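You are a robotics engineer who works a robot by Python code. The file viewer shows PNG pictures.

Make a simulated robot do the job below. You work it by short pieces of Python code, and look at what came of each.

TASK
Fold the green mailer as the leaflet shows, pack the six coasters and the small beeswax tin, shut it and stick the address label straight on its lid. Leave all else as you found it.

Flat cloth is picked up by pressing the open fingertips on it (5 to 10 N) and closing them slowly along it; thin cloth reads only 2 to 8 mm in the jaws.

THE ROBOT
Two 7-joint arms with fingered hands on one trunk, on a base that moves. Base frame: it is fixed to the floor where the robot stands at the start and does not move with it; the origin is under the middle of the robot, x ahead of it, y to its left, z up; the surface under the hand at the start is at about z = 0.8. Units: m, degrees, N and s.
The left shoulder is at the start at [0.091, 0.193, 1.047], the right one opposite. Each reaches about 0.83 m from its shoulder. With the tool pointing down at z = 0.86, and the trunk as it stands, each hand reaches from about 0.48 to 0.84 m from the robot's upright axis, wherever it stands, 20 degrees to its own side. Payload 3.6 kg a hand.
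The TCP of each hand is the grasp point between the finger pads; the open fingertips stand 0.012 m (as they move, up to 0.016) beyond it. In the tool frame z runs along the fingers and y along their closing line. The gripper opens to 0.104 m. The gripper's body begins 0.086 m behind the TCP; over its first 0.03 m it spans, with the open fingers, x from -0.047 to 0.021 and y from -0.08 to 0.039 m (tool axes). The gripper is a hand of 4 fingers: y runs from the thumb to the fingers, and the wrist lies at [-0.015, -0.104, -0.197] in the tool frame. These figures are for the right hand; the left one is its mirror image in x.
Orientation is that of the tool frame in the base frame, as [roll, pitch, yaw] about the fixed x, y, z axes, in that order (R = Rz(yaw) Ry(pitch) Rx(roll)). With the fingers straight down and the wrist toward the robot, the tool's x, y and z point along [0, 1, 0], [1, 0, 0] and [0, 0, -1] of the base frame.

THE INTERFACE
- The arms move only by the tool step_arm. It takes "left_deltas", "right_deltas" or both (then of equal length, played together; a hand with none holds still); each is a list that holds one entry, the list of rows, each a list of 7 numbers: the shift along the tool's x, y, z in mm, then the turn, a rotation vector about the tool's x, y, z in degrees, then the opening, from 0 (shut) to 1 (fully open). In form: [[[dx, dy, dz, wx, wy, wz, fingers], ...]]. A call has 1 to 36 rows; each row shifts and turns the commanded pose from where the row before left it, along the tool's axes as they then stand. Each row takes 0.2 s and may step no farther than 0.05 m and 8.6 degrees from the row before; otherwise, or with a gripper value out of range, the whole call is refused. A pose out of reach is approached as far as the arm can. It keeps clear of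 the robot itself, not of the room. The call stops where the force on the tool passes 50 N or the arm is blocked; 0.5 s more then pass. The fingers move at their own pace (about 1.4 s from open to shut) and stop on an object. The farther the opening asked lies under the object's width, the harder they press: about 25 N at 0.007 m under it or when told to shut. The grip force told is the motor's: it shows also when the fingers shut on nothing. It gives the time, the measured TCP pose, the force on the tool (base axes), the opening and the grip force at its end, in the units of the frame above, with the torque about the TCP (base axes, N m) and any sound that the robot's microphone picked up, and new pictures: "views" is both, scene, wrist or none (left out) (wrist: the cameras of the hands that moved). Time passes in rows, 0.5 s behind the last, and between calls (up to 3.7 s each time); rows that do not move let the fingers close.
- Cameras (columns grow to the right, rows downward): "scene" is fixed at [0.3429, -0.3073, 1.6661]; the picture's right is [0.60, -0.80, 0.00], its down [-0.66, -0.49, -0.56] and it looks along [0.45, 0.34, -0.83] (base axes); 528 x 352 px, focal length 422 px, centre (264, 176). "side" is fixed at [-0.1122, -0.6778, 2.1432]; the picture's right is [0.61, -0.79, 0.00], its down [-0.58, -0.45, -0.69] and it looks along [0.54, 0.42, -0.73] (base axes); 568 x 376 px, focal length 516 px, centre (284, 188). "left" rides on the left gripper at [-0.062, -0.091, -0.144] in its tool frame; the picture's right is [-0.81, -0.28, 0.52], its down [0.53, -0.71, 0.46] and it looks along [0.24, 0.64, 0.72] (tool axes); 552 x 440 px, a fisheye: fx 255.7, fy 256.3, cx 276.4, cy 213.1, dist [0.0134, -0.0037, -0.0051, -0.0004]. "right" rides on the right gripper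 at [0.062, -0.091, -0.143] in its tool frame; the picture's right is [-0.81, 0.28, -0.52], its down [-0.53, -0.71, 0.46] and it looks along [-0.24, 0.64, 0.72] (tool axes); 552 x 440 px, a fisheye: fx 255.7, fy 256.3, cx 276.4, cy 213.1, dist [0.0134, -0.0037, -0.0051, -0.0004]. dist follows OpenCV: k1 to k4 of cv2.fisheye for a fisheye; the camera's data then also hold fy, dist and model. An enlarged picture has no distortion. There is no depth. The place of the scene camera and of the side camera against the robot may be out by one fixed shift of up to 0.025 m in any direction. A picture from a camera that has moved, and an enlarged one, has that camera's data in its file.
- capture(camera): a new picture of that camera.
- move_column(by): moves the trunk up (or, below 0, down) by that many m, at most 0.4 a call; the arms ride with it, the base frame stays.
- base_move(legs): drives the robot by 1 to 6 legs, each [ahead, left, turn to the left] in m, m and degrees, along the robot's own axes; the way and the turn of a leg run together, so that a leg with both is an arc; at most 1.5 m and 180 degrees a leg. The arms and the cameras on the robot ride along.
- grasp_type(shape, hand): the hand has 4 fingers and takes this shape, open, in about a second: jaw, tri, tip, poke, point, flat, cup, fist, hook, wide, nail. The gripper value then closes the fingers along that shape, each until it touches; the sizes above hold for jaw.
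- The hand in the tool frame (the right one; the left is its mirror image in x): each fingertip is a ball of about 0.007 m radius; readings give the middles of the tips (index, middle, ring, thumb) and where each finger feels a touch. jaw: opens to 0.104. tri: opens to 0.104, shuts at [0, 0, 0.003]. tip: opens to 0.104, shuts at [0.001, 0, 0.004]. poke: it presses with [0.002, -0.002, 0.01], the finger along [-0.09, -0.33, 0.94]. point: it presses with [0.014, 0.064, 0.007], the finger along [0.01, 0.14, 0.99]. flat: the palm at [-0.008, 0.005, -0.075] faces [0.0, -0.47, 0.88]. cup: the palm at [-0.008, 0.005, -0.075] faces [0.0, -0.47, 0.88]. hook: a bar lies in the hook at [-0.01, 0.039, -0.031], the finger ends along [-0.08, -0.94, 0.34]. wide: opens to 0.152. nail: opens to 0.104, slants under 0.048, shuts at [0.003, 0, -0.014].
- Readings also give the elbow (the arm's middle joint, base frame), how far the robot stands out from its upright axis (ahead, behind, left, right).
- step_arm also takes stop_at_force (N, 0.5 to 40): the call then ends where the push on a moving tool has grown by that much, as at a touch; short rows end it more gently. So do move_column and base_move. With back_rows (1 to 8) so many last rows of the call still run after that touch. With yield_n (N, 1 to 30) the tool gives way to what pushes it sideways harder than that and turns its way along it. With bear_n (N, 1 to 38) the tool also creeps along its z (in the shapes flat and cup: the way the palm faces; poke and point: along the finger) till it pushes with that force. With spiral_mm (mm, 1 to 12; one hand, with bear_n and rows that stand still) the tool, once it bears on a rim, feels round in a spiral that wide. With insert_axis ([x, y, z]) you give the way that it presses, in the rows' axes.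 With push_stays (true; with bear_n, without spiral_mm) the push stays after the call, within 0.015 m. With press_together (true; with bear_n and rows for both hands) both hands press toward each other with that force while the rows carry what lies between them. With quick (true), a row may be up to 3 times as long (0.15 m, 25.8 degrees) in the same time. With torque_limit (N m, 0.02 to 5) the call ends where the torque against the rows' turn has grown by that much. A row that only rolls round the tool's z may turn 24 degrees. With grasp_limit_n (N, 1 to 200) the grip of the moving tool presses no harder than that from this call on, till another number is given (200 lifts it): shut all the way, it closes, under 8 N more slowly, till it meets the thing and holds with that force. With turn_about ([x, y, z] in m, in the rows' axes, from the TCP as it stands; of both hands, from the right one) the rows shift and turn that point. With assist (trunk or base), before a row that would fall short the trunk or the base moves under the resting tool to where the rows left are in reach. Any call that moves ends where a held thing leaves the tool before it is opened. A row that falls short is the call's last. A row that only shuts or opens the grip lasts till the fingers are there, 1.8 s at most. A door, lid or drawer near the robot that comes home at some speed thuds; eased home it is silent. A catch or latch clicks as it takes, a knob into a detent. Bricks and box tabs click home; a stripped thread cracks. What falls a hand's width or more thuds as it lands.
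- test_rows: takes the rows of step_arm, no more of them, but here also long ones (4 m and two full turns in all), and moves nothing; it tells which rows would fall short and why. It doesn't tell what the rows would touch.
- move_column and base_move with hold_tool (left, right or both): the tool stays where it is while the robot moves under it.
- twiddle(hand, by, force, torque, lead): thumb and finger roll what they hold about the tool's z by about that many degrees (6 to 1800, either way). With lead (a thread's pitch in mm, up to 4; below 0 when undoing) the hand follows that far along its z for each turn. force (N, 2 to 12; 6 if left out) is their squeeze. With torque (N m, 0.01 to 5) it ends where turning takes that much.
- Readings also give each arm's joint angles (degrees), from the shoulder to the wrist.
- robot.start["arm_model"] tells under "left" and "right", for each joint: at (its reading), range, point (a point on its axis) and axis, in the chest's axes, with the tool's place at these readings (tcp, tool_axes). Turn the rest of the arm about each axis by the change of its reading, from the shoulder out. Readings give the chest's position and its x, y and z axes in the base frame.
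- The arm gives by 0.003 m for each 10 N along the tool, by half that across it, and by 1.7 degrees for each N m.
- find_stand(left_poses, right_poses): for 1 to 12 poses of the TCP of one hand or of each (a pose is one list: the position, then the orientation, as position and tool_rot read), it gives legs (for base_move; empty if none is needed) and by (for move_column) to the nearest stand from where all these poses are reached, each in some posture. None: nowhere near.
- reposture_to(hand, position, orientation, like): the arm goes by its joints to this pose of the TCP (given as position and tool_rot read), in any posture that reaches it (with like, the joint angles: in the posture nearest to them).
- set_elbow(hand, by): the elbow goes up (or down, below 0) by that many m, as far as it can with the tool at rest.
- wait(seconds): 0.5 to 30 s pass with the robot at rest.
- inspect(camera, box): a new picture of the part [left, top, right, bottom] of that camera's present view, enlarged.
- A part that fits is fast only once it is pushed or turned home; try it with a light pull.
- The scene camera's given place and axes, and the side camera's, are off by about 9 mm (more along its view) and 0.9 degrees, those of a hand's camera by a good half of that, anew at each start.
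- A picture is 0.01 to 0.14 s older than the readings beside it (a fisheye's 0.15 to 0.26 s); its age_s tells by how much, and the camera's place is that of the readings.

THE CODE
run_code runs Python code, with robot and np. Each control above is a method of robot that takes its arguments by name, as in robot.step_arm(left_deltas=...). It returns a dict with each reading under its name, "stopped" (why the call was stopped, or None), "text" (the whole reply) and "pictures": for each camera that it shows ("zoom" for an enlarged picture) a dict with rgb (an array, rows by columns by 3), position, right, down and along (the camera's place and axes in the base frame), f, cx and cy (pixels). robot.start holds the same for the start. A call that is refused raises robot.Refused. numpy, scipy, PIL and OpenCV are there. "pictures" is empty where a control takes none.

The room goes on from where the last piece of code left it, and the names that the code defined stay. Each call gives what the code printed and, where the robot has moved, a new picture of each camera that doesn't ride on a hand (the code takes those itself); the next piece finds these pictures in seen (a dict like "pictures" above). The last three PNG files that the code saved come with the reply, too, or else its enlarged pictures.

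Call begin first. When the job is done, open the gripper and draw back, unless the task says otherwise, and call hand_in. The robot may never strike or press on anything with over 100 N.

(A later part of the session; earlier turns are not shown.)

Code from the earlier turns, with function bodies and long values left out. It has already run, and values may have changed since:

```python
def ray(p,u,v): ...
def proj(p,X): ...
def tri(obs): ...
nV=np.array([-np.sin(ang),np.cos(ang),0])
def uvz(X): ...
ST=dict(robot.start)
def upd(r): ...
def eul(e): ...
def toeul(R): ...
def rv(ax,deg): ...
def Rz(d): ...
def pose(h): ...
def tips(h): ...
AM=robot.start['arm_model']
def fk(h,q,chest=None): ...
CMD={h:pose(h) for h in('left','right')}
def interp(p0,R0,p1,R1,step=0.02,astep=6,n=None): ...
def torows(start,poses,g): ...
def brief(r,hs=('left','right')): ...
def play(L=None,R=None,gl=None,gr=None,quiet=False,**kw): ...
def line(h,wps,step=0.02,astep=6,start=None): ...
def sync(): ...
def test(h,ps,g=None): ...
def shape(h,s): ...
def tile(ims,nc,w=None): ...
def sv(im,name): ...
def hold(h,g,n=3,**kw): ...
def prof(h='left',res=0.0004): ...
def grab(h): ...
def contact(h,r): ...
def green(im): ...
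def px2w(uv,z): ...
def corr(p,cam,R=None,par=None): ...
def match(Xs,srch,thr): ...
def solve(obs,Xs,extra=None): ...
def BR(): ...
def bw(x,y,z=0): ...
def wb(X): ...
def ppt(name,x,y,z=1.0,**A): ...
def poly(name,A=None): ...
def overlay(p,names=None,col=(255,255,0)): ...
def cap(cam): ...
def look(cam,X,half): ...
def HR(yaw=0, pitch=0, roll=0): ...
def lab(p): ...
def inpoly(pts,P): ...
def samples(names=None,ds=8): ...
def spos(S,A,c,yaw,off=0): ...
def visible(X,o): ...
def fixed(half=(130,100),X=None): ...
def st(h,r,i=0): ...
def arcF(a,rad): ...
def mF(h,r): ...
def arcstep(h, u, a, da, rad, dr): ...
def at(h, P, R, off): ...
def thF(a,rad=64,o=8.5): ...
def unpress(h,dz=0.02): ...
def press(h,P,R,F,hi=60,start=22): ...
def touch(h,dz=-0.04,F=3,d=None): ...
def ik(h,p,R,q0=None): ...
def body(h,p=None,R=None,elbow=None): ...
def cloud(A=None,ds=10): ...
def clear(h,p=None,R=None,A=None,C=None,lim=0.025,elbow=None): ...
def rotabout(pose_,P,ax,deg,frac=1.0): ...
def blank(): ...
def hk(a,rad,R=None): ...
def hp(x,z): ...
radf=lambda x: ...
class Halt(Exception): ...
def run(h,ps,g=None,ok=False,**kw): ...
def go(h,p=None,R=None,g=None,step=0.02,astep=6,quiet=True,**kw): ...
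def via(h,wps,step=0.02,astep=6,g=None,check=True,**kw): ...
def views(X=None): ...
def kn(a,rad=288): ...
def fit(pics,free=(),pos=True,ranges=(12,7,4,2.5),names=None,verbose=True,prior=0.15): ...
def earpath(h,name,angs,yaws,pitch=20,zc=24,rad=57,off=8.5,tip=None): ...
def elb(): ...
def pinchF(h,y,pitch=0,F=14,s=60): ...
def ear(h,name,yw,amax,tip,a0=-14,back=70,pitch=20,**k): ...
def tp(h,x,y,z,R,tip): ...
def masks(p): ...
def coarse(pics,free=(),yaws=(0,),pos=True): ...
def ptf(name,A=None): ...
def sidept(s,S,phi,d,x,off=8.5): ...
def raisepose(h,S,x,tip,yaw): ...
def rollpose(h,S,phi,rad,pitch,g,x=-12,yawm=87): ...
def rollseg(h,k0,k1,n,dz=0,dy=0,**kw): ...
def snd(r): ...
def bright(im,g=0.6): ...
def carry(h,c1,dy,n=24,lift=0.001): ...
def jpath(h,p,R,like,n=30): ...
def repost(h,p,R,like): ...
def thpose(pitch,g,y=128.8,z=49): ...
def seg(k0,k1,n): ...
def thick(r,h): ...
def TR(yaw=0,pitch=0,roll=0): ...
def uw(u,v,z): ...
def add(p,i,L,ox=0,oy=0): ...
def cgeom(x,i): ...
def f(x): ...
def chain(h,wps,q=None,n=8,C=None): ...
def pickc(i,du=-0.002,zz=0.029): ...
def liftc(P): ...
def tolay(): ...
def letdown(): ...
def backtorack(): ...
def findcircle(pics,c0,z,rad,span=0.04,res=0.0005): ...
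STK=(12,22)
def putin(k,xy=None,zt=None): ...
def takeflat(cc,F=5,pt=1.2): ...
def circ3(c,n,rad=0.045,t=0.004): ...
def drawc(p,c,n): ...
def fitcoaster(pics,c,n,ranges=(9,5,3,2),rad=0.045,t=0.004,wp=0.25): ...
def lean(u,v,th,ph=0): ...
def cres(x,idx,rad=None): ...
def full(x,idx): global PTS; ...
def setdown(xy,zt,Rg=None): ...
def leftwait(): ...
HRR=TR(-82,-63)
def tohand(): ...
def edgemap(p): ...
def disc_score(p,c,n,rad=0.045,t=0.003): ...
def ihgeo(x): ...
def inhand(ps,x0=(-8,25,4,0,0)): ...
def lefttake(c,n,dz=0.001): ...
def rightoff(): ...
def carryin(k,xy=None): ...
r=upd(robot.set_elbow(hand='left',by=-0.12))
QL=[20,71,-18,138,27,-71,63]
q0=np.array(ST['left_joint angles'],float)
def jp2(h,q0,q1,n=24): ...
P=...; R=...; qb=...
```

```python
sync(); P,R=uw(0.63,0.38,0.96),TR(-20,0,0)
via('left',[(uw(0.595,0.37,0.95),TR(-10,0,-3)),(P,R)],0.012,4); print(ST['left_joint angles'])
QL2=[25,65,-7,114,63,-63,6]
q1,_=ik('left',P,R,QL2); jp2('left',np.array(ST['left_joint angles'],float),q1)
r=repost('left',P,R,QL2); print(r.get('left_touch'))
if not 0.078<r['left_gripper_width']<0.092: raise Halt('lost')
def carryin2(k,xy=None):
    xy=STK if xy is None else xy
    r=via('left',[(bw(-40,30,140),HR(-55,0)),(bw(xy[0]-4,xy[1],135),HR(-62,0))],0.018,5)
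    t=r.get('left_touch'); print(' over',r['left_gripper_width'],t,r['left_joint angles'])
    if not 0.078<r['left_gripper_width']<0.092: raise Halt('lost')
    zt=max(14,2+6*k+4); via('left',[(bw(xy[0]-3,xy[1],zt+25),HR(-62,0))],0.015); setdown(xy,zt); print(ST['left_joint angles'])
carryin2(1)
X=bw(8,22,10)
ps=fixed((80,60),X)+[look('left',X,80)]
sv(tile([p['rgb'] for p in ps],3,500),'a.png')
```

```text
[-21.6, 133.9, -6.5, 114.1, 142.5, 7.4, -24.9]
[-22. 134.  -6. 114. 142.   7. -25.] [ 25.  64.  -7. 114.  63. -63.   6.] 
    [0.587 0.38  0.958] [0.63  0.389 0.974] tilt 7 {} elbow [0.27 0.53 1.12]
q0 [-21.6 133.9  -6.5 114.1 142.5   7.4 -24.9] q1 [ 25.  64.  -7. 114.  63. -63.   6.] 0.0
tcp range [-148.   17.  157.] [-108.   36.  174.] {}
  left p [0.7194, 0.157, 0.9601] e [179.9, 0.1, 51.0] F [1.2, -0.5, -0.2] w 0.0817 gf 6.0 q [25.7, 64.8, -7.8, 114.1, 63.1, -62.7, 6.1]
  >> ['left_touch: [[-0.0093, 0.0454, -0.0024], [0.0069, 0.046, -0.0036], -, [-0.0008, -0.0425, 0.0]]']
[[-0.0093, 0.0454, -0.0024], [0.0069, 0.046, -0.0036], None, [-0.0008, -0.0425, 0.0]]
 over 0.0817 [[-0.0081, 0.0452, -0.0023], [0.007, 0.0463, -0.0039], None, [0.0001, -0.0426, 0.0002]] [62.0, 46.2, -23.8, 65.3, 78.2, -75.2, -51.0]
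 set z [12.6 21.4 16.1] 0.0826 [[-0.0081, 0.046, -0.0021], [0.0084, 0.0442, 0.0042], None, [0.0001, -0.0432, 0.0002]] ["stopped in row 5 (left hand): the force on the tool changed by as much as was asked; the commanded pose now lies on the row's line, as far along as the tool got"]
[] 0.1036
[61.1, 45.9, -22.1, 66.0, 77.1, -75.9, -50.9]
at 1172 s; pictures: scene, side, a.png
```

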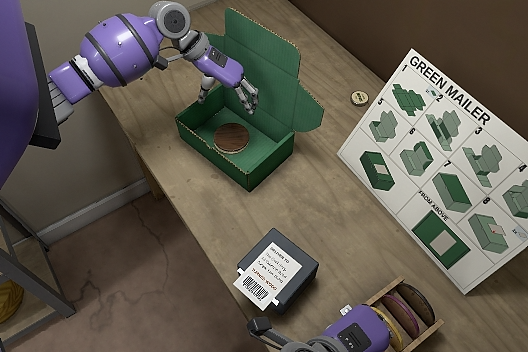

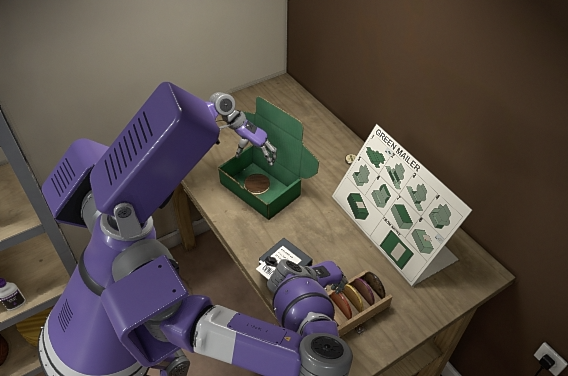

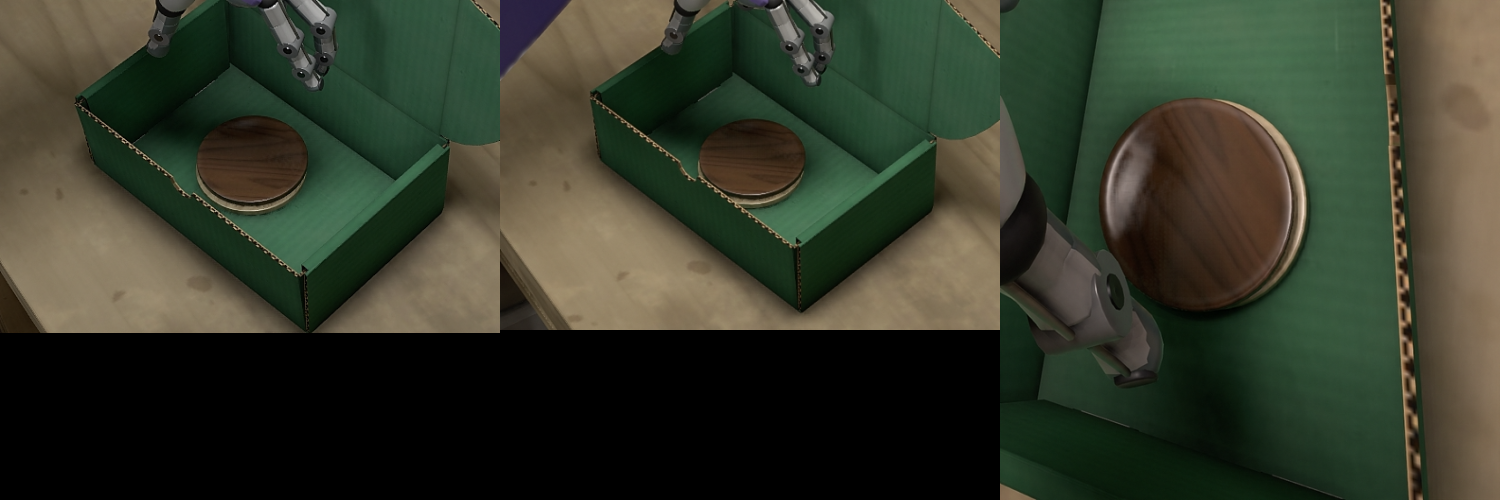

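```python
LW=(uw(0.635,0.39,0.955),TR(-20,0,-5)); HP=uw(0.596,0.30,0.868)
def lq(tag=''):
    q=ST['left_joint angles']; print('  Lq',tag,q,uvz(np.array(ST['left_elbow'])).round(2)); return q
def fixleft():
    q=lq()
    if q[1]>80 or q[5]>-40:
        p,R=CMD['left']; q1,_=ik('left',p,R,QL2); jp2('left',np.array(q,float),q1); repost('left',p,R,QL2)
def cycle(i):
    via('left',[(bw(-30,35,140),HR(-55,0)),LW],0.025,7,g=1.0); fixleft()
    pickc(i); tohand()
    X=HP+HRR@np.array([-0.006,0,0.025]); ps=fixed((45,35),X)+[look('right',X,110),look('left',X,110)]
    cc,nn=inhand(ps,(-8,24,6,3,0)); im=[drawc(p,cc,nn) for p in ps]; sv(tile(im,4,400),'b.png')
    if sum(disc_score(p,cc,nn) for p in ps)<0.6: raise Halt('poor fit')
    return cc,nn
def cycle2(i,cc,nn):
    lefttake(cc,nn); lq('take'); rightoff(); backtorack(); p=CMD['left'][0]
    via('left',[(p+[0,0,0.05]+nV*0.015,TR(0,0,-10)),(uw(0.63,0.38,0.955),TR(-20,0,0))],0.018,5); fixleft()
    carryin2(i)
    X=bw(8,22,10); ps=fixed((80,60),X)+[look('left',X,80)]; sv(tile([p['rgb'] for p in ps],3,500),'a.png')
cc,nn=cycle(2)
```

```text
Lq  [25.8, 64.7, -6.6, 108.4, 71.0, -61.6, 0.9] [0.27 0.53 1.12]
 w 0.0035 16.7 [ 2.4 -0.1  0.7] [array([ 0.682, -0.135,  0.876]), array([ 0.68 , -0.151,  0.875]), array([ 0.68 , -0.168,  0.879]), array([ 0.674, -0.14 ,  0.874])]
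 w 0.0029 [0.2, 0.2, 0.0] [] [[0.0058, 0.0045, 0.0032], [-0.0107, 0.0029, 0.0039], [-0.0271, 0.0016, -0.0013], [0.0003, -0.0032, 0.0036]]
 hand 0.0027 [[0.0058, 0.0047, 0.0028], [-0.0103, 0.0029, 0.0043], [-0.0266, 0.0018, -0.0018], [-0.0006, -0.0032, 0.0029]] []
  inhand [-8.5 28.   3.7  4.3 -0.1] [np.float32(0.33), np.float32(0.32), np.float32(0.21), np.float32(0.19)] [0.5849 0.3263 0.8566] [0.018 0.399 0.917]
at 1188 s; pictures: scene, side, b.png
```

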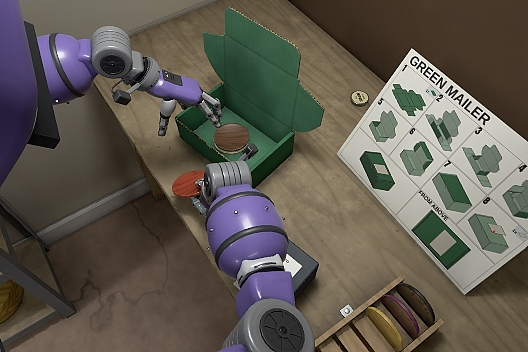

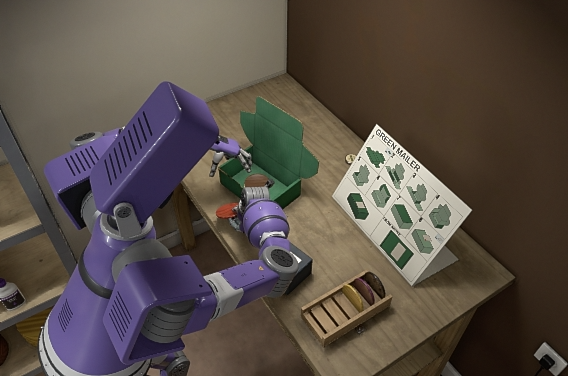

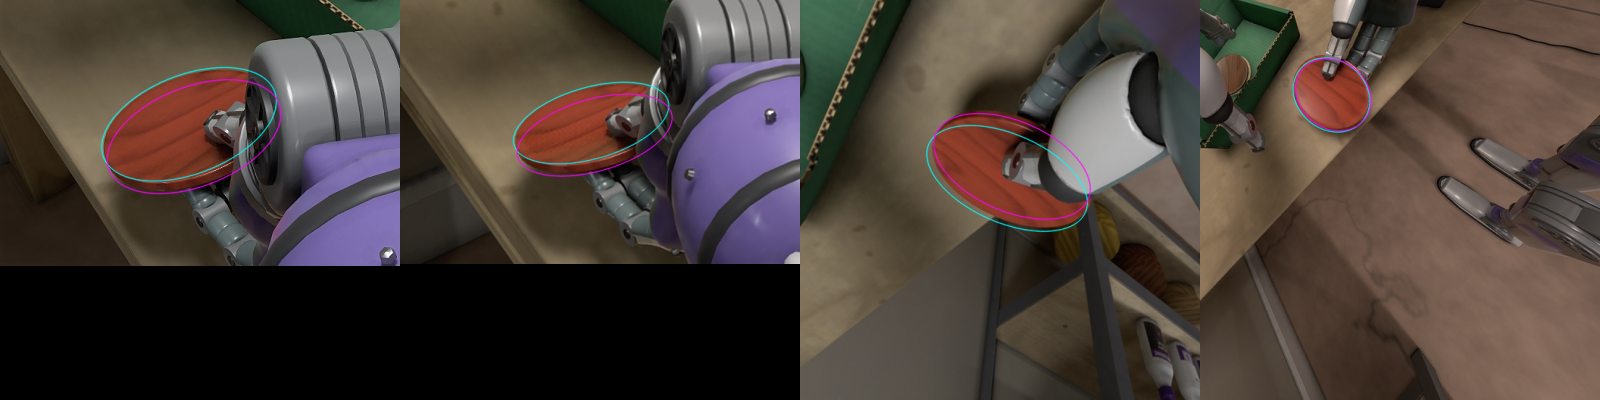

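```python
cycle2(2,cc,nn)
cc,nn=cycle(3)
```

```text
left 0.0847 [2.0, -1.2, 0.5] [[-0.0081, 0.0456, -0.0002], [0.0081, 0.0458, 0.0007], None, [-0.0001, -0.0427, 0.0005]] right [[0.0061, 0.0026, 0.0028], [-0.011, 0.0031, 0.004], [-0.0272, 0.0029, 0.0004], [-0.0003, -0.0037, 0.0028]] 0.0027
  Lq take [4.5, 51.0, -1.3, 112.8, 57.9, -47.9, 22.5] [0.2  0.49 1.06]
 opened 0.0207 0.084 [[-0.0083, 0.0462, 0.0001], [0.0072, 0.0459, -0.0001], None, [0.0, -0.0429, 0.0013]] []
 off 0.084 [[-0.0083, 0.0452, 0.0001], [0.0073, 0.046, -0.0009], None, [-0.0002, -0.0427, 0.0007]] []
  Lq  [24.3, 64.9, -7.4, 113.5, 63.5, -61.5, 5.4] [0.26 0.53 1.12]
 over 0.0835 [[-0.0085, 0.0459, 0.001], [0.0085, 0.046, -0.0021], None, [0.0007, -0.0429, 0.0007]] [61.6, 46.3, -23.5, 65.1, 78.7, -75.2, -51.1]
 set z [11.8 22.6 24.7] 0.0832 [[-0.0079, 0.0454, -0.0005], [0.0081, 0.0453, 0.0012], None, [0.0003, -0.0443, 0.0007]] ["stopped in row 5 (left hand): the force on the tool changed by as much as was asked; the commanded pose now lies on the row's line, as far along as the tool got"]
[] 0.104
[61.0, 45.5, -22.0, 64.9, 77.7, -75.9, -52.0]
  Lq  [25.4, 64.2, -6.8, 108.5, 70.0, -61.1, 1.2] [0.27 0.53 1.12]
 w 0.0008 15.8 [ 3.5 -0.2  0.2] [array([ 0.72 , -0.135,  0.877]), array([ 0.72 , -0.15 ,  0.878]), array([ 0.719, -0.167,  0.882]), array([ 0.713, -0.14 ,  0.876])]
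 w 0.0002 [-0.3, -0.1, -0.5] [] [[0.0053, 0.0025, 0.0038], [-0.0112, 0.0019, 0.0035], [-0.0267, 0.0016, -0.0008], [-0.0008, -0.005, 0.0026]]
 hand 0.0002 [[0.0054, 0.0032, 0.0054], [-0.0113, 0.0025, 0.0046], [-0.0272, 0.0026, 0.0002], [-0.0012, -0.0039, 0.0029]] []
  inhand [-8.8 27.2  9.5  5.  -2. ] [np.float32(0.3), np.float32(0.3), np.float32(0.18), np.float32(0.29)] [0.5832 0.3258 0.8643] [0.039 0.305 0.951]
at 1232 s; pictures: scene, side, a.png, b.png
```

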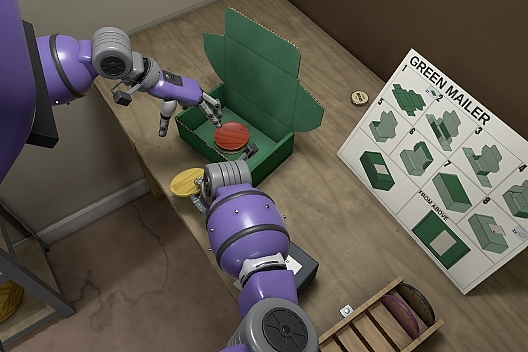

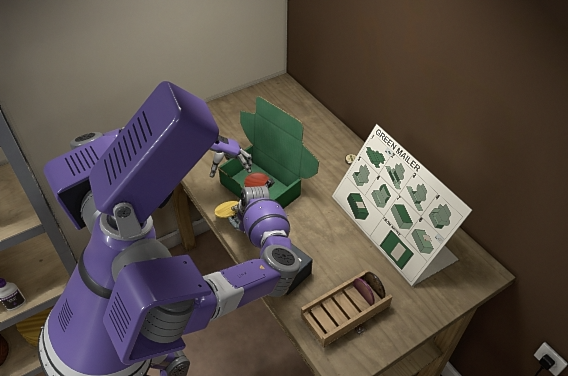

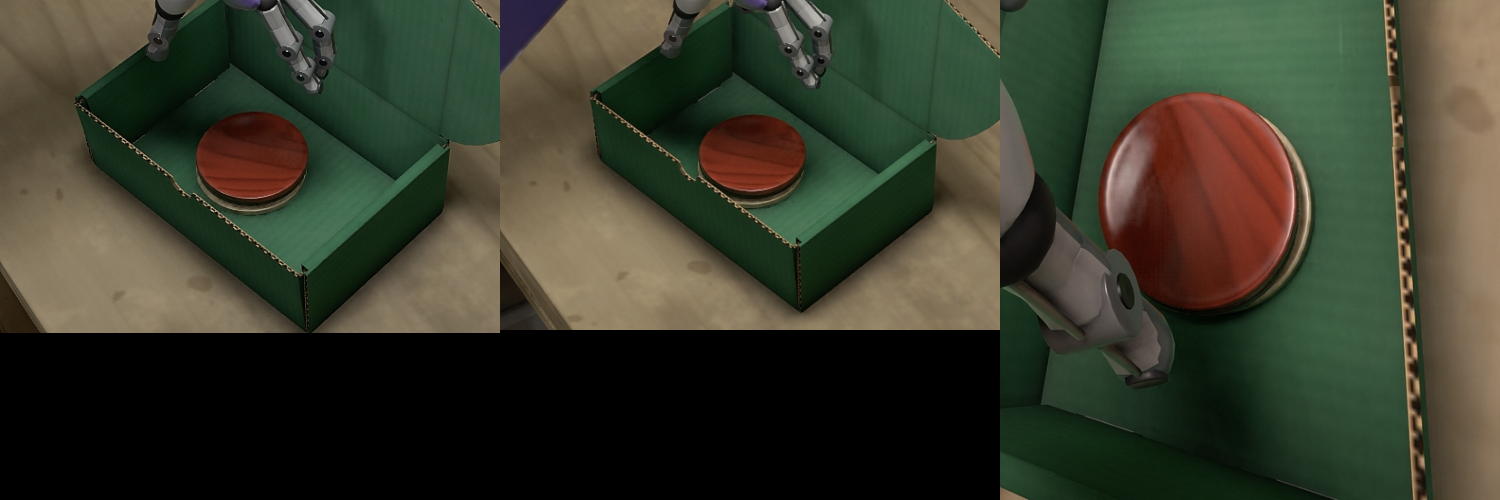

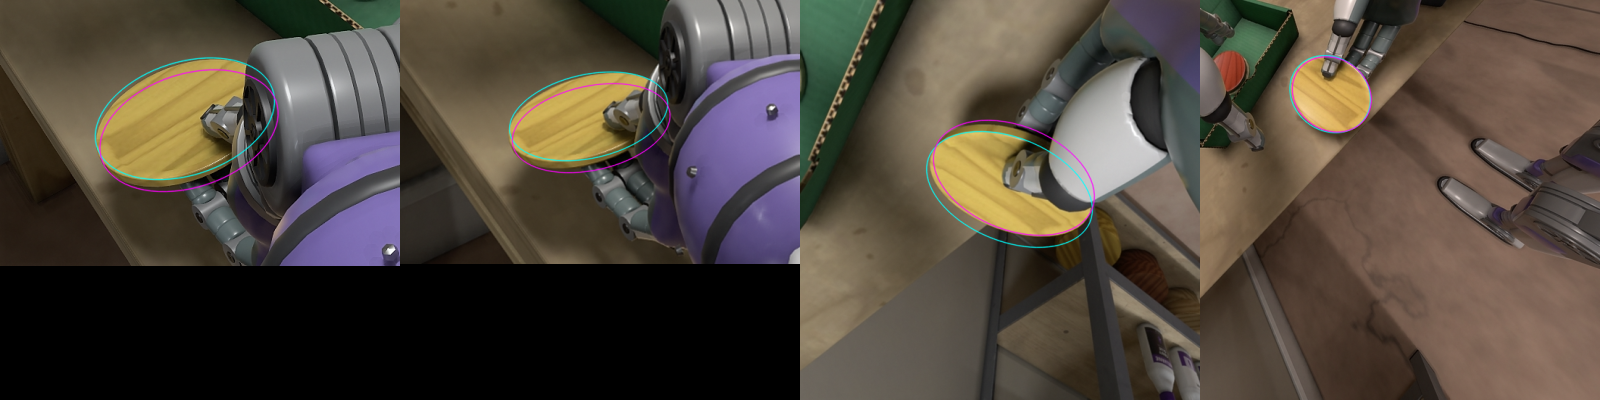

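```python
def carryin2(k,xy=None):
    xy=STK if xy is None else xy
    r=via('left',[(bw(-40,30,140),HR(-55,0)),(bw(xy[0]-4,xy[1],135),HR(-62,0))],0.018,5)
    t=r.get('left_touch'); print(' over',r['left_gripper_width'],t,r['left_joint angles'])
    if not 0.078<r['left_gripper_width']<0.092: raise Halt('lost')
    zt=9+8*k; via('left',[(bw(xy[0]-3,xy[1],zt+25),HR(-62,0))],0.015); setdown(xy,zt)
cycle2(3,cc-nn*0.002,nn)
cc,nn=cycle(4)
```

```text
left 0.0829 [-0.3, 0.5, -0.1] [[-0.0084, 0.0448, -0.0102], [0.0081, 0.0464, -0.0029], None, [0.0001, -0.0416, -0.0006]] right [[0.0047, 0.0028, 0.004], [-0.011, 0.0024, 0.0039], [-0.0277, 0.002, 0.0], [-0.0008, -0.005, 0.0034]] 0.0002
  Lq take [6.7, 51.9, -4.6, 116.4, 48.7, -52.9, 29.4] [0.21 0.49 1.06]
 opened 0.0211 0.0829 [[-0.0085, 0.0448, -0.0107], [0.0081, 0.0475, -0.0033], None, [0.0002, -0.0423, -0.0015]] []
 off 0.0807 [[-0.0083, 0.0454, -0.0096], [0.0081, 0.0474, -0.0046], None, [-0.0003, -0.0417, -0.0001]] []
  Lq  [24.8, 65.0, -8.9, 114.1, 61.9, -61.1, 7.5] [0.26 0.53 1.12]
 over 0.0841 [[-0.009, 0.045, -0.0101], [0.0079, 0.0474, -0.0042], None, [0.0005, -0.0417, -0.002]] [61.3, 46.3, -24.1, 65.1, 78.9, -74.2, -51.2]
 set z [10.  21.  31.8] 0.0842 [[-0.009, 0.0454, -0.0104], [0.0087, 0.0462, 0.0012], None, [0.0001, -0.0433, -0.0006]] ["stopped in row 6 (left hand): the force on the tool changed by as much as was asked; the commanded pose now lies on the row's line, as far along as the tool got"]
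[] 0.0975
[] 0.0975
  Lq  [26.3, 64.8, -8.3, 107.8, 70.6, -60.3, 0.6] [0.27 0.53 1.12]
 w 0.0033 15.9 [ 1.8 -1.  -0.4] [array([ 0.76 , -0.132,  0.88 ]), array([ 0.76 , -0.151,  0.879]), array([ 0.759, -0.167,  0.882]), array([ 0.753, -0.14 ,  0.879])]
 w 0.0024 [0.4, 0.4, -1.1] [] [[0.0052, 0.0064, 0.004], [-0.0102, 0.0049, 0.0034], [-0.0266, 0.0028, -0.0006], [0.0002, -0.0007, 0.0021]]
 hand 0.0037 [[0.0069, 0.0049, 0.0022], [-0.0115, 0.0045, 0.0032], [-0.0283, 0.0062, -0.0005], [-0.0002, -0.0021, 0.0035]] []
  inhand [-5.7 29.6  2.9 -0.7  0.2] [np.float32(0.33), np.float32(0.31), np.float32(0.15), np.float32(0.29)] [0.5814 0.3256 0.8552] [-0.075  0.4    0.913]
at 1283 s; pictures: scene, side, a.png, b.png
```

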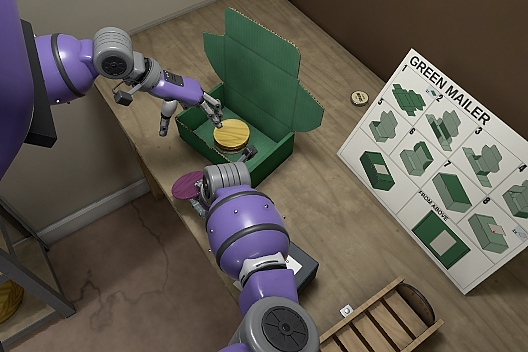

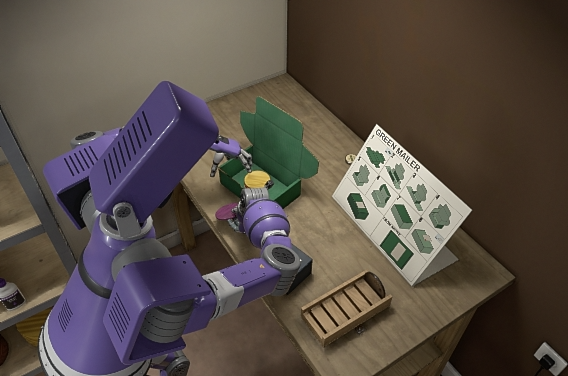

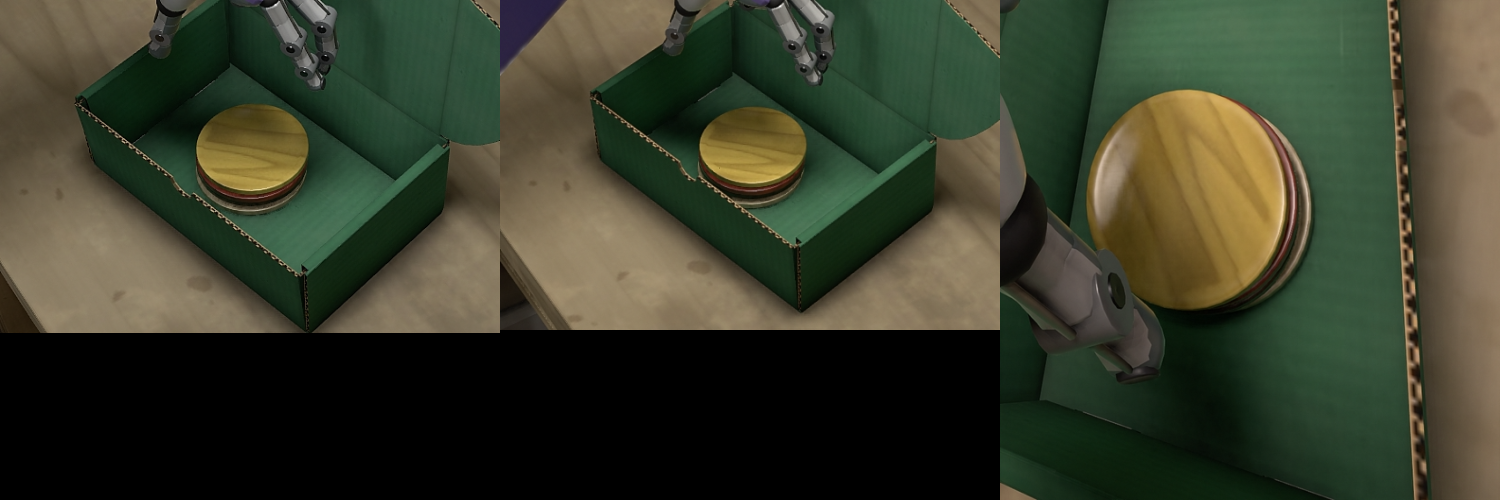

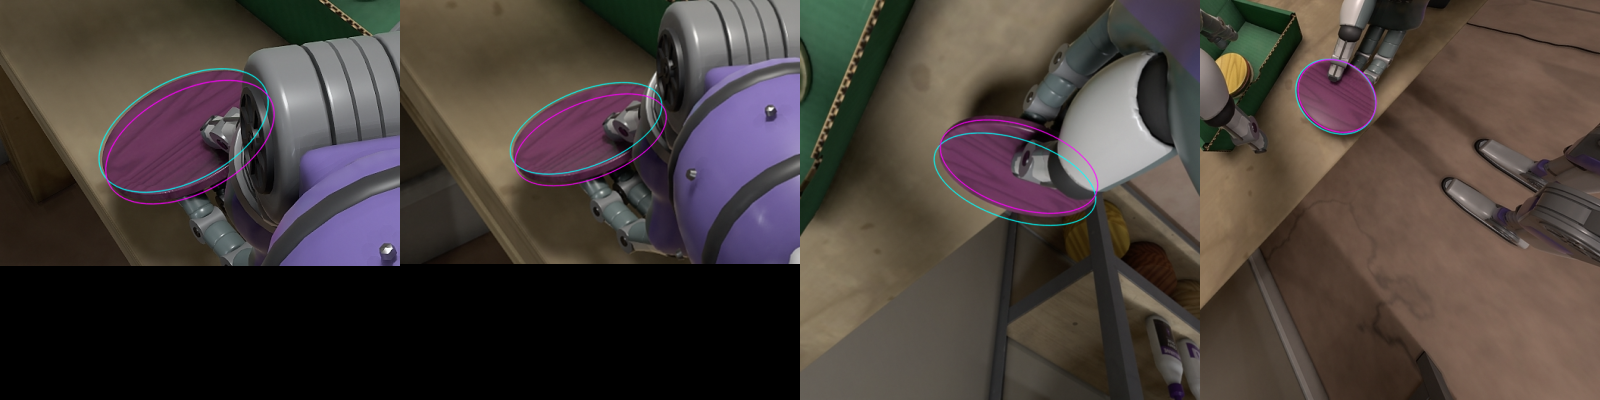

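```python
print(ST['left_gripper_width'],ST['left_fingertips'])
if ST['left_gripper_width']<0.102:
    hold('left',0.8,2); hold('left',1.0,3); print(ST['left_gripper_width'])
cycle2(4,cc-nn*0.0005,nn)
cc,nn=cycle(5)
```

```text
0.0975 [[-0.0093, 0.0589, 0.0033], [0.0089, 0.0583, 0.0046], [0.0253, -0.0069, -0.0552], [0.0003, -0.0584, 0.002]]
0.0974
 left 0.0901 [-0.3, 0.3, 1.4] [None, [0.0075, 0.0429, 0.003], None, [-0.0011, -0.0442, -0.0033]] right [[0.0072, 0.0063, 0.0038], [-0.0099, 0.0054, 0.003], [-0.0266, 0.004, 0.0003], [0.0014, -0.0012, 0.003]] 0.0034
Traceback (most recent call last):
  File "code126", line 4, in <module>
    cycle2(4,cc-nn*0.0005,nn)
    ~~~~~~^^^^^^^^^^^^^^^^^^^
  File "code123", line 16, in cycle2
    lefttake(cc,nn); lq('take'); rightoff(); backtorack(); p=CMD['left'][0]
    ~~~~~~~~^^^^^^^
  File "code116", line 7, in lefttake
    if not(0.078<r['left_gripper_width']<0.092 and t and t[0] and t[1] and t[3] and max(t[0][2],t[1][2],t[3][2])<0.0045): raise Halt('left grip')
                                                                                                                          ^^^^^^^^^^^^^^^^^^^^^^^
Halt: left grip
at 1297 s; pictures: scene, side
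```

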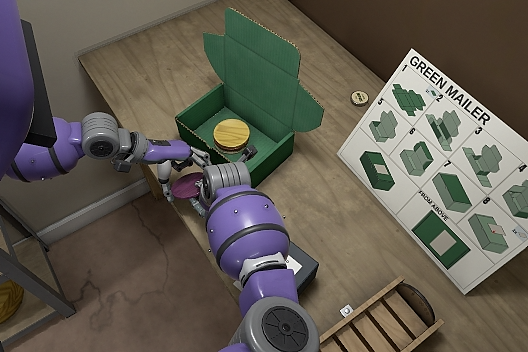

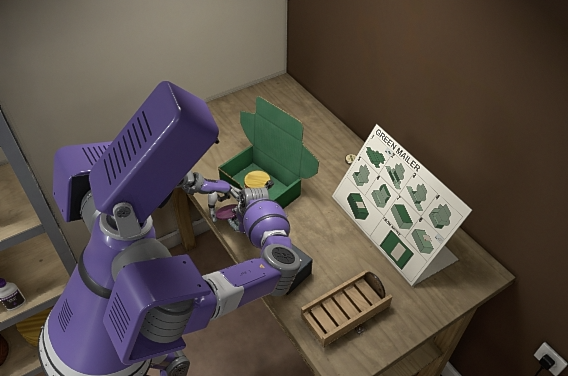

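```python
r=upd(robot.wait(seconds=0.6)); print(r['left_gripper_width'],r['left_finger_force'],r.get('left_touch'),r['left_fingertips'],r['left_wrist_force'])
ps=fixed((50,40),cc)+[look('right',cc,110),look('left',cc,110)]
sv(tile([p['rgb'] for p in ps],2,600),'a.png')
```

```text
0.0881 5.9 [[-0.0078, 0.0457, -0.0009], [0.0081, 0.0438, 0.0031], None, [-0.0013, -0.0444, -0.0024]] [[-0.0083, 0.0535, 0.0048], [0.0092, 0.049, 0.0038], [0.0245, -0.0067, -0.0609], [-0.0006, -0.0502, 0.0036]] [0.0, 1.2, -0.4]
at 1298 s; pictures: scene, side, a.png
```

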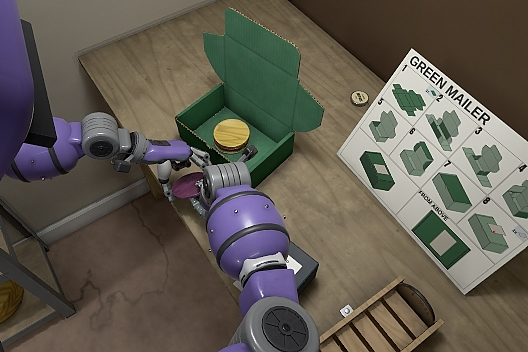

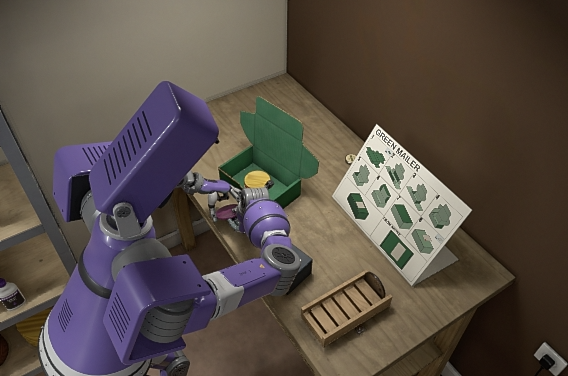

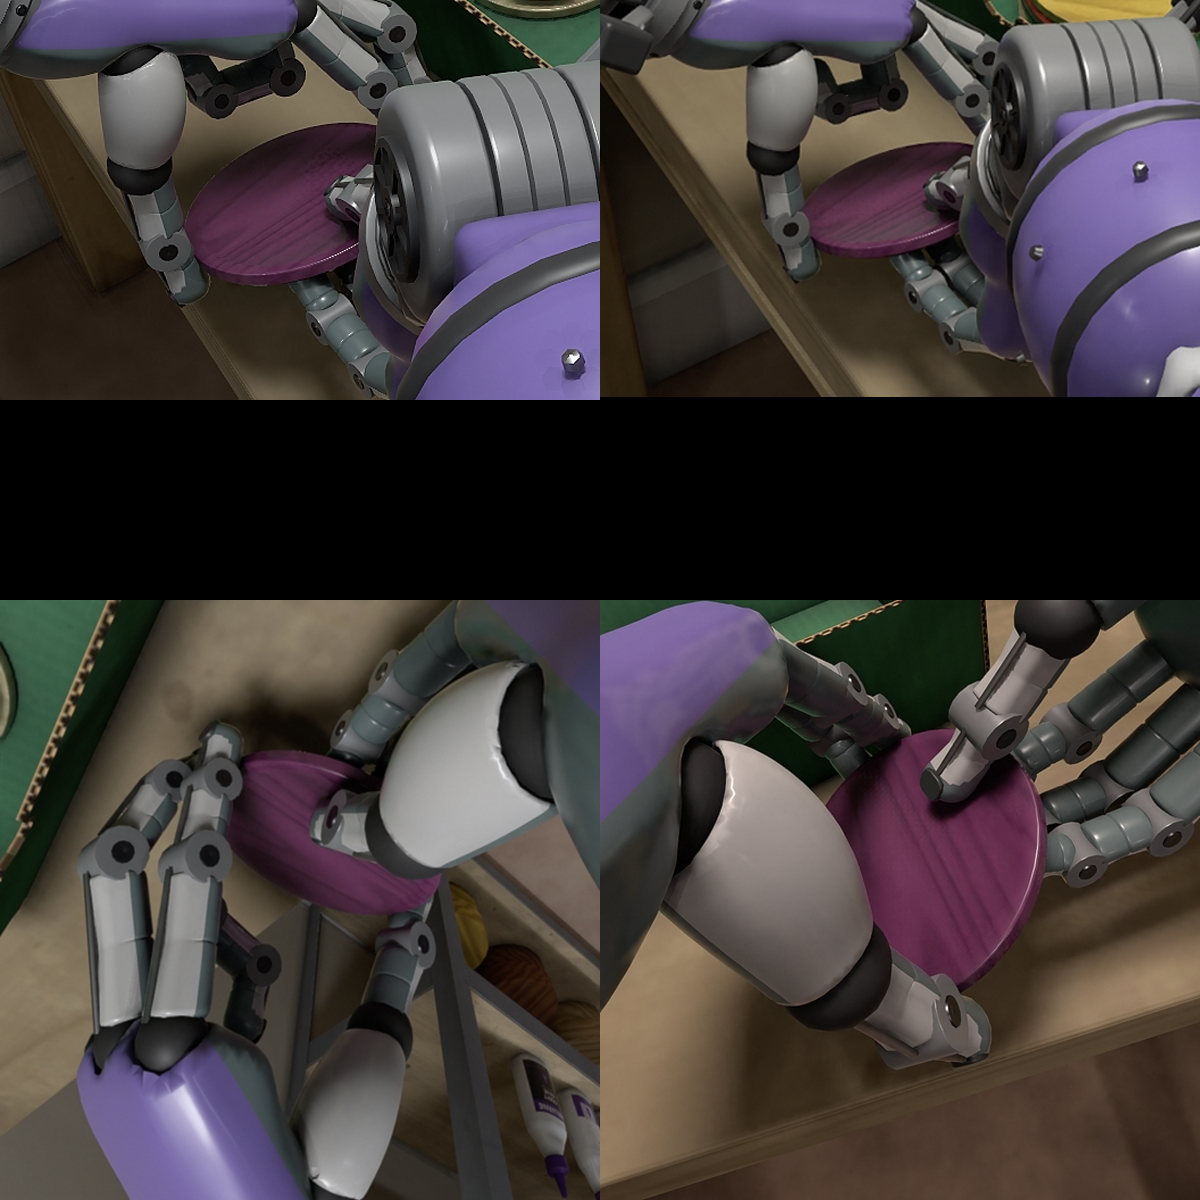

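```python
def regrip(d):
    hold('left',1.0,3); p,R=CMD['left']; go('left',p+R@np.array(d),step=0.003)
    r=hold('left',0.0,3,grasp_limit_n=6); t=r.get('left_touch'); print(' left',r['left_gripper_width'],r['left_wrist_force'],t,r['left_fingertips'])
    if not(0.078<r['left_gripper_width']<0.092 and t and t[0] and t[1] and t[3] and max(t[0][2],t[1][2],t[3][2])<0.004): raise Halt('left grip')
def cycle3(i):
    lq('take'); rightoff(); backtorack(); p=CMD['left'][0]
    via('left',[(p+[0,0,0.05]+nV*0.015,TR(0,0,-10)),(uw(0.63,0.38,0.955),TR(-20,0,0))],0.018,5); fixleft()
    carryin2(i)
    X=bw(8,22,10); ps=fixed((80,60),X)+[look('left',X,80)]; sv(tile([p['rgb'] for p in ps],3,500),'a.png')
regrip([-0.0035,0,0.002])
cycle3(4)
cc,nn=cycle(5)
```

```text
left 0.0892 [0.7, -0.7, -0.7] [[-0.0081, 0.0449, -0.0012], [0.0073, 0.0439, 0.0028], None, [0.0003, -0.0442, -0.0086]] [[-0.0085, 0.05, 0.0046], [0.0096, 0.0497, 0.0037], [0.0248, -0.0072, -0.0614], [-0.0007, -0.0502, 0.0039]]
  Lq take [-0.1, 47.6, 0.7, 114.6, 52.1, -42.8, 23.2] [0.19 0.48 1.05]
 opened 0.0219 0.0882 [[-0.008, 0.0448, -0.0002], [0.0079, 0.0448, 0.0035], None, [-0.0001, -0.0434, -0.0082]] []
 off 0.0882 [[-0.0076, 0.0434, -0.0005], [0.008, 0.044, 0.0034], None, [0.0001, -0.0441, -0.0082]] []
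  Lq  [25.0, 64.0, -6.8, 113.8, 62.6, -62.9, 5.5] [0.27 0.53 1.11]
 over 0.0882 [[-0.0083, 0.0437, 0.0003], [0.0079, 0.0445, 0.003], None, [0.0001, -0.0451, -0.0082]] [62.0, 46.1, -23.1, 65.3, 78.1, -75.6, -51.3]
 set z [13.4 20.7 34.8] 0.0882 [[-0.0081, 0.0432, -0.0012], [0.0086, 0.0444, 0.0035], None, [0.0005, -0.0449, -0.0073]] ["stopped in row 10 (left hand): the force on the tool changed by as much as was asked; the commanded pose now lies on the row's line, as far along as the tool got"]
[] 0.1015
  Lq  [25.3, 63.8, -6.5, 108.0, 70.2, -61.2, -0.1] [0.27 0.53 1.12]
 w 0.005 16.1 [ 2.  -0.7 -0.1] [array([ 0.801, -0.136,  0.878]), array([ 0.801, -0.153,  0.877]), array([ 0.8  , -0.168,  0.881]), array([ 0.794, -0.141,  0.876])]
 w 0.0045 [0.4, -0.6, -0.3] [] [[0.0063, 0.0064, 0.0048], [-0.0111, 0.0066, 0.003], [-0.0274, 0.0051, -0.0005], [-0.0003, -0.0007, 0.0028]]
 hand 0.0044 [[0.0072, 0.0063, 0.0028], [-0.0097, 0.0057, 0.0028], [-0.0281, 0.0055, -0.0001], [0.0007, -0.001, 0.0036]] []
  inhand [-6.5 28.1  2.9  1.4 -0.9] [np.float32(0.31), np.float32(0.31), np.float32(0.19), np.float32(0.26)] [0.5833 0.3247 0.8603] [-0.035  0.404  0.914]
at 1341 s; pictures: scene, side, a.png, b.png
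```

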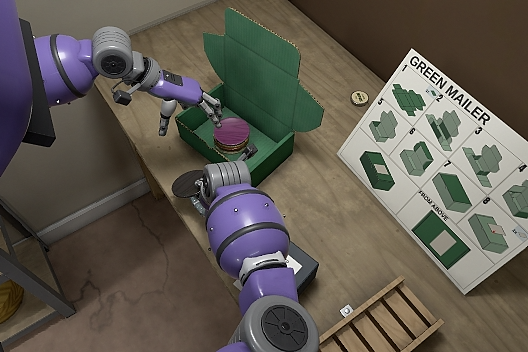

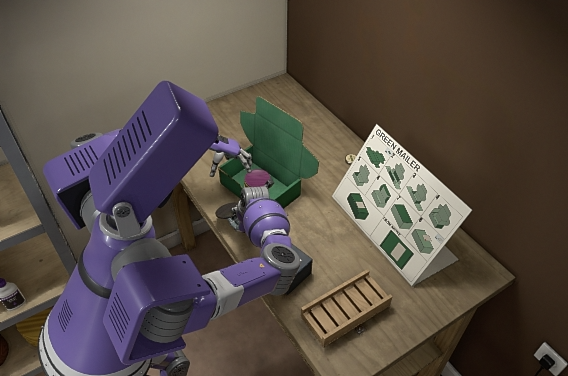

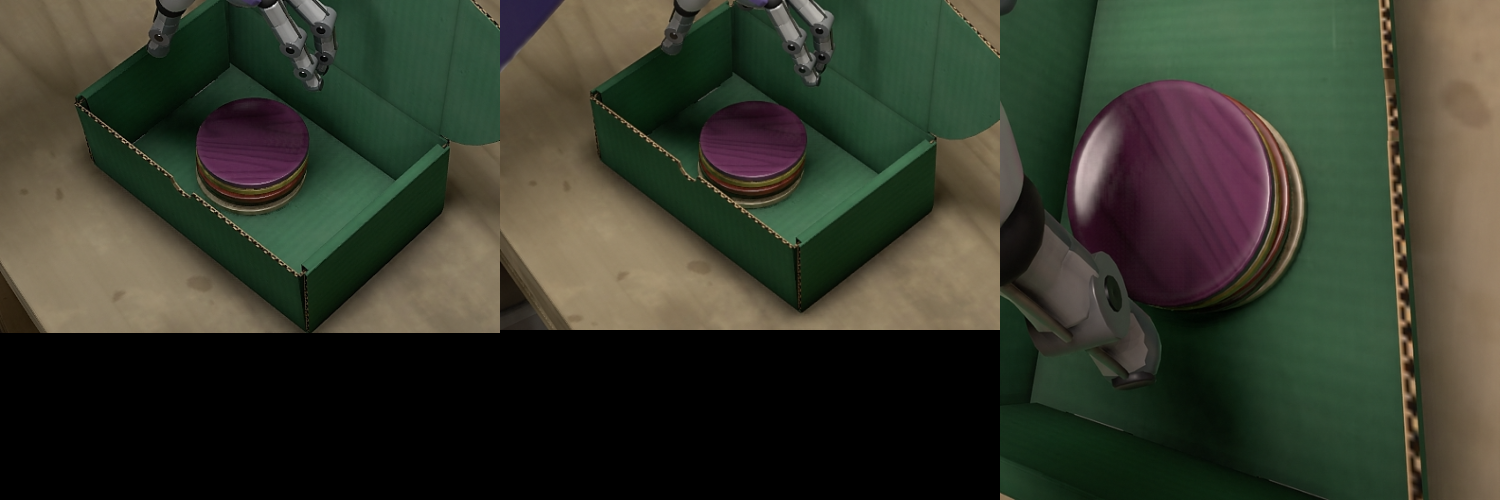

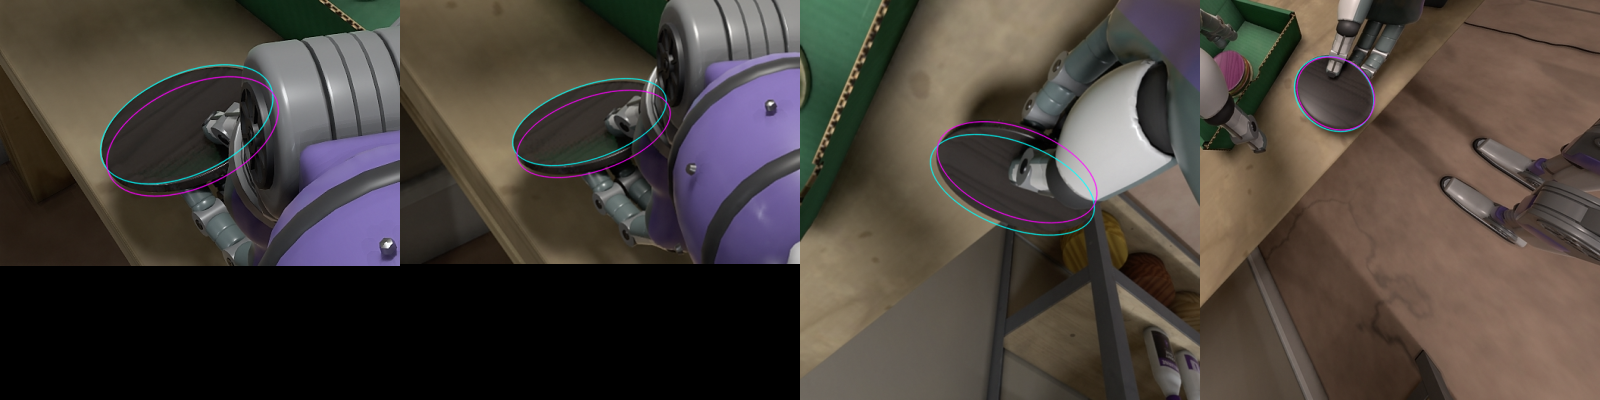

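```python
try:
    lefttake(cc-nn*0.0015,nn)
except Halt as e:
    print(e); r=upd(robot.wait(seconds=0.8)); t=r.get('left_touch'); print(t,r['left_gripper_width'])
    if not(0.078<r['left_gripper_width']<0.092 and t and t[0] and t[1] and t[3] and max(t[0][2],t[1][2],t[3][2])<0.0045): raise
cycle3(5)
X=np.array([1.16,-0.04,0.81]); ps=fixed((30,22),X); sv(tile([p['rgb'] for p in ps],2,600),'b.png')
```

```text
left 0.0854 [-0.3, -0.6, -0.5] [[-0.0096, 0.0454, 0.0007], [0.0079, 0.0447, 0.0038], None, [-0.001, -0.0447, -0.0021]] right [[0.0051, 0.006, 0.0027], [-0.0103, 0.0052, 0.0035], [-0.0272, 0.0041, -0.0009], [0.0001, -0.0003, 0.0028]] 0.0047
  Lq take [1.9, 48.5, 0.7, 113.4, 55.9, -45.9, 21.3] [0.19 0.48 1.05]
 opened 0.0233 0.0849 [[-0.0072, 0.0439, 0.0009], [0.0084, 0.0438, 0.0042], None, [-0.0008, -0.0445, -0.0024]] []
 off 0.0849 [[-0.0078, 0.0428, 0.0007], [0.0085, 0.0441, 0.0037], None, [-0.0007, -0.0439, -0.0021]] []
  Lq  [24.3, 63.4, -6.8, 113.4, 62.6, -62.7, 4.7] [0.27 0.52 1.11]
 over 0.0824 [[-0.0083, 0.0446, 0.0008], [0.008, 0.0434, 0.0043], None, [-0.001, -0.0436, -0.0011]] [61.1, 45.9, -23.1, 65.4, 77.8, -75.2, -51.5]
 set z [13.1 23.2 42.1] 0.0824 [[-0.0087, 0.0451, 0.0015], [0.0081, 0.0435, 0.0044], None, [-0.0006, -0.0448, 0.0003]] ["stopped in row 10 (left hand): the force on the tool changed by as much as was asked; the commanded pose now lies on the row's line, as far along as the tool got"]
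[] 0.0969
[] 0.0969
at 1369 s; pictures: scene, side, a.png, b.png
```

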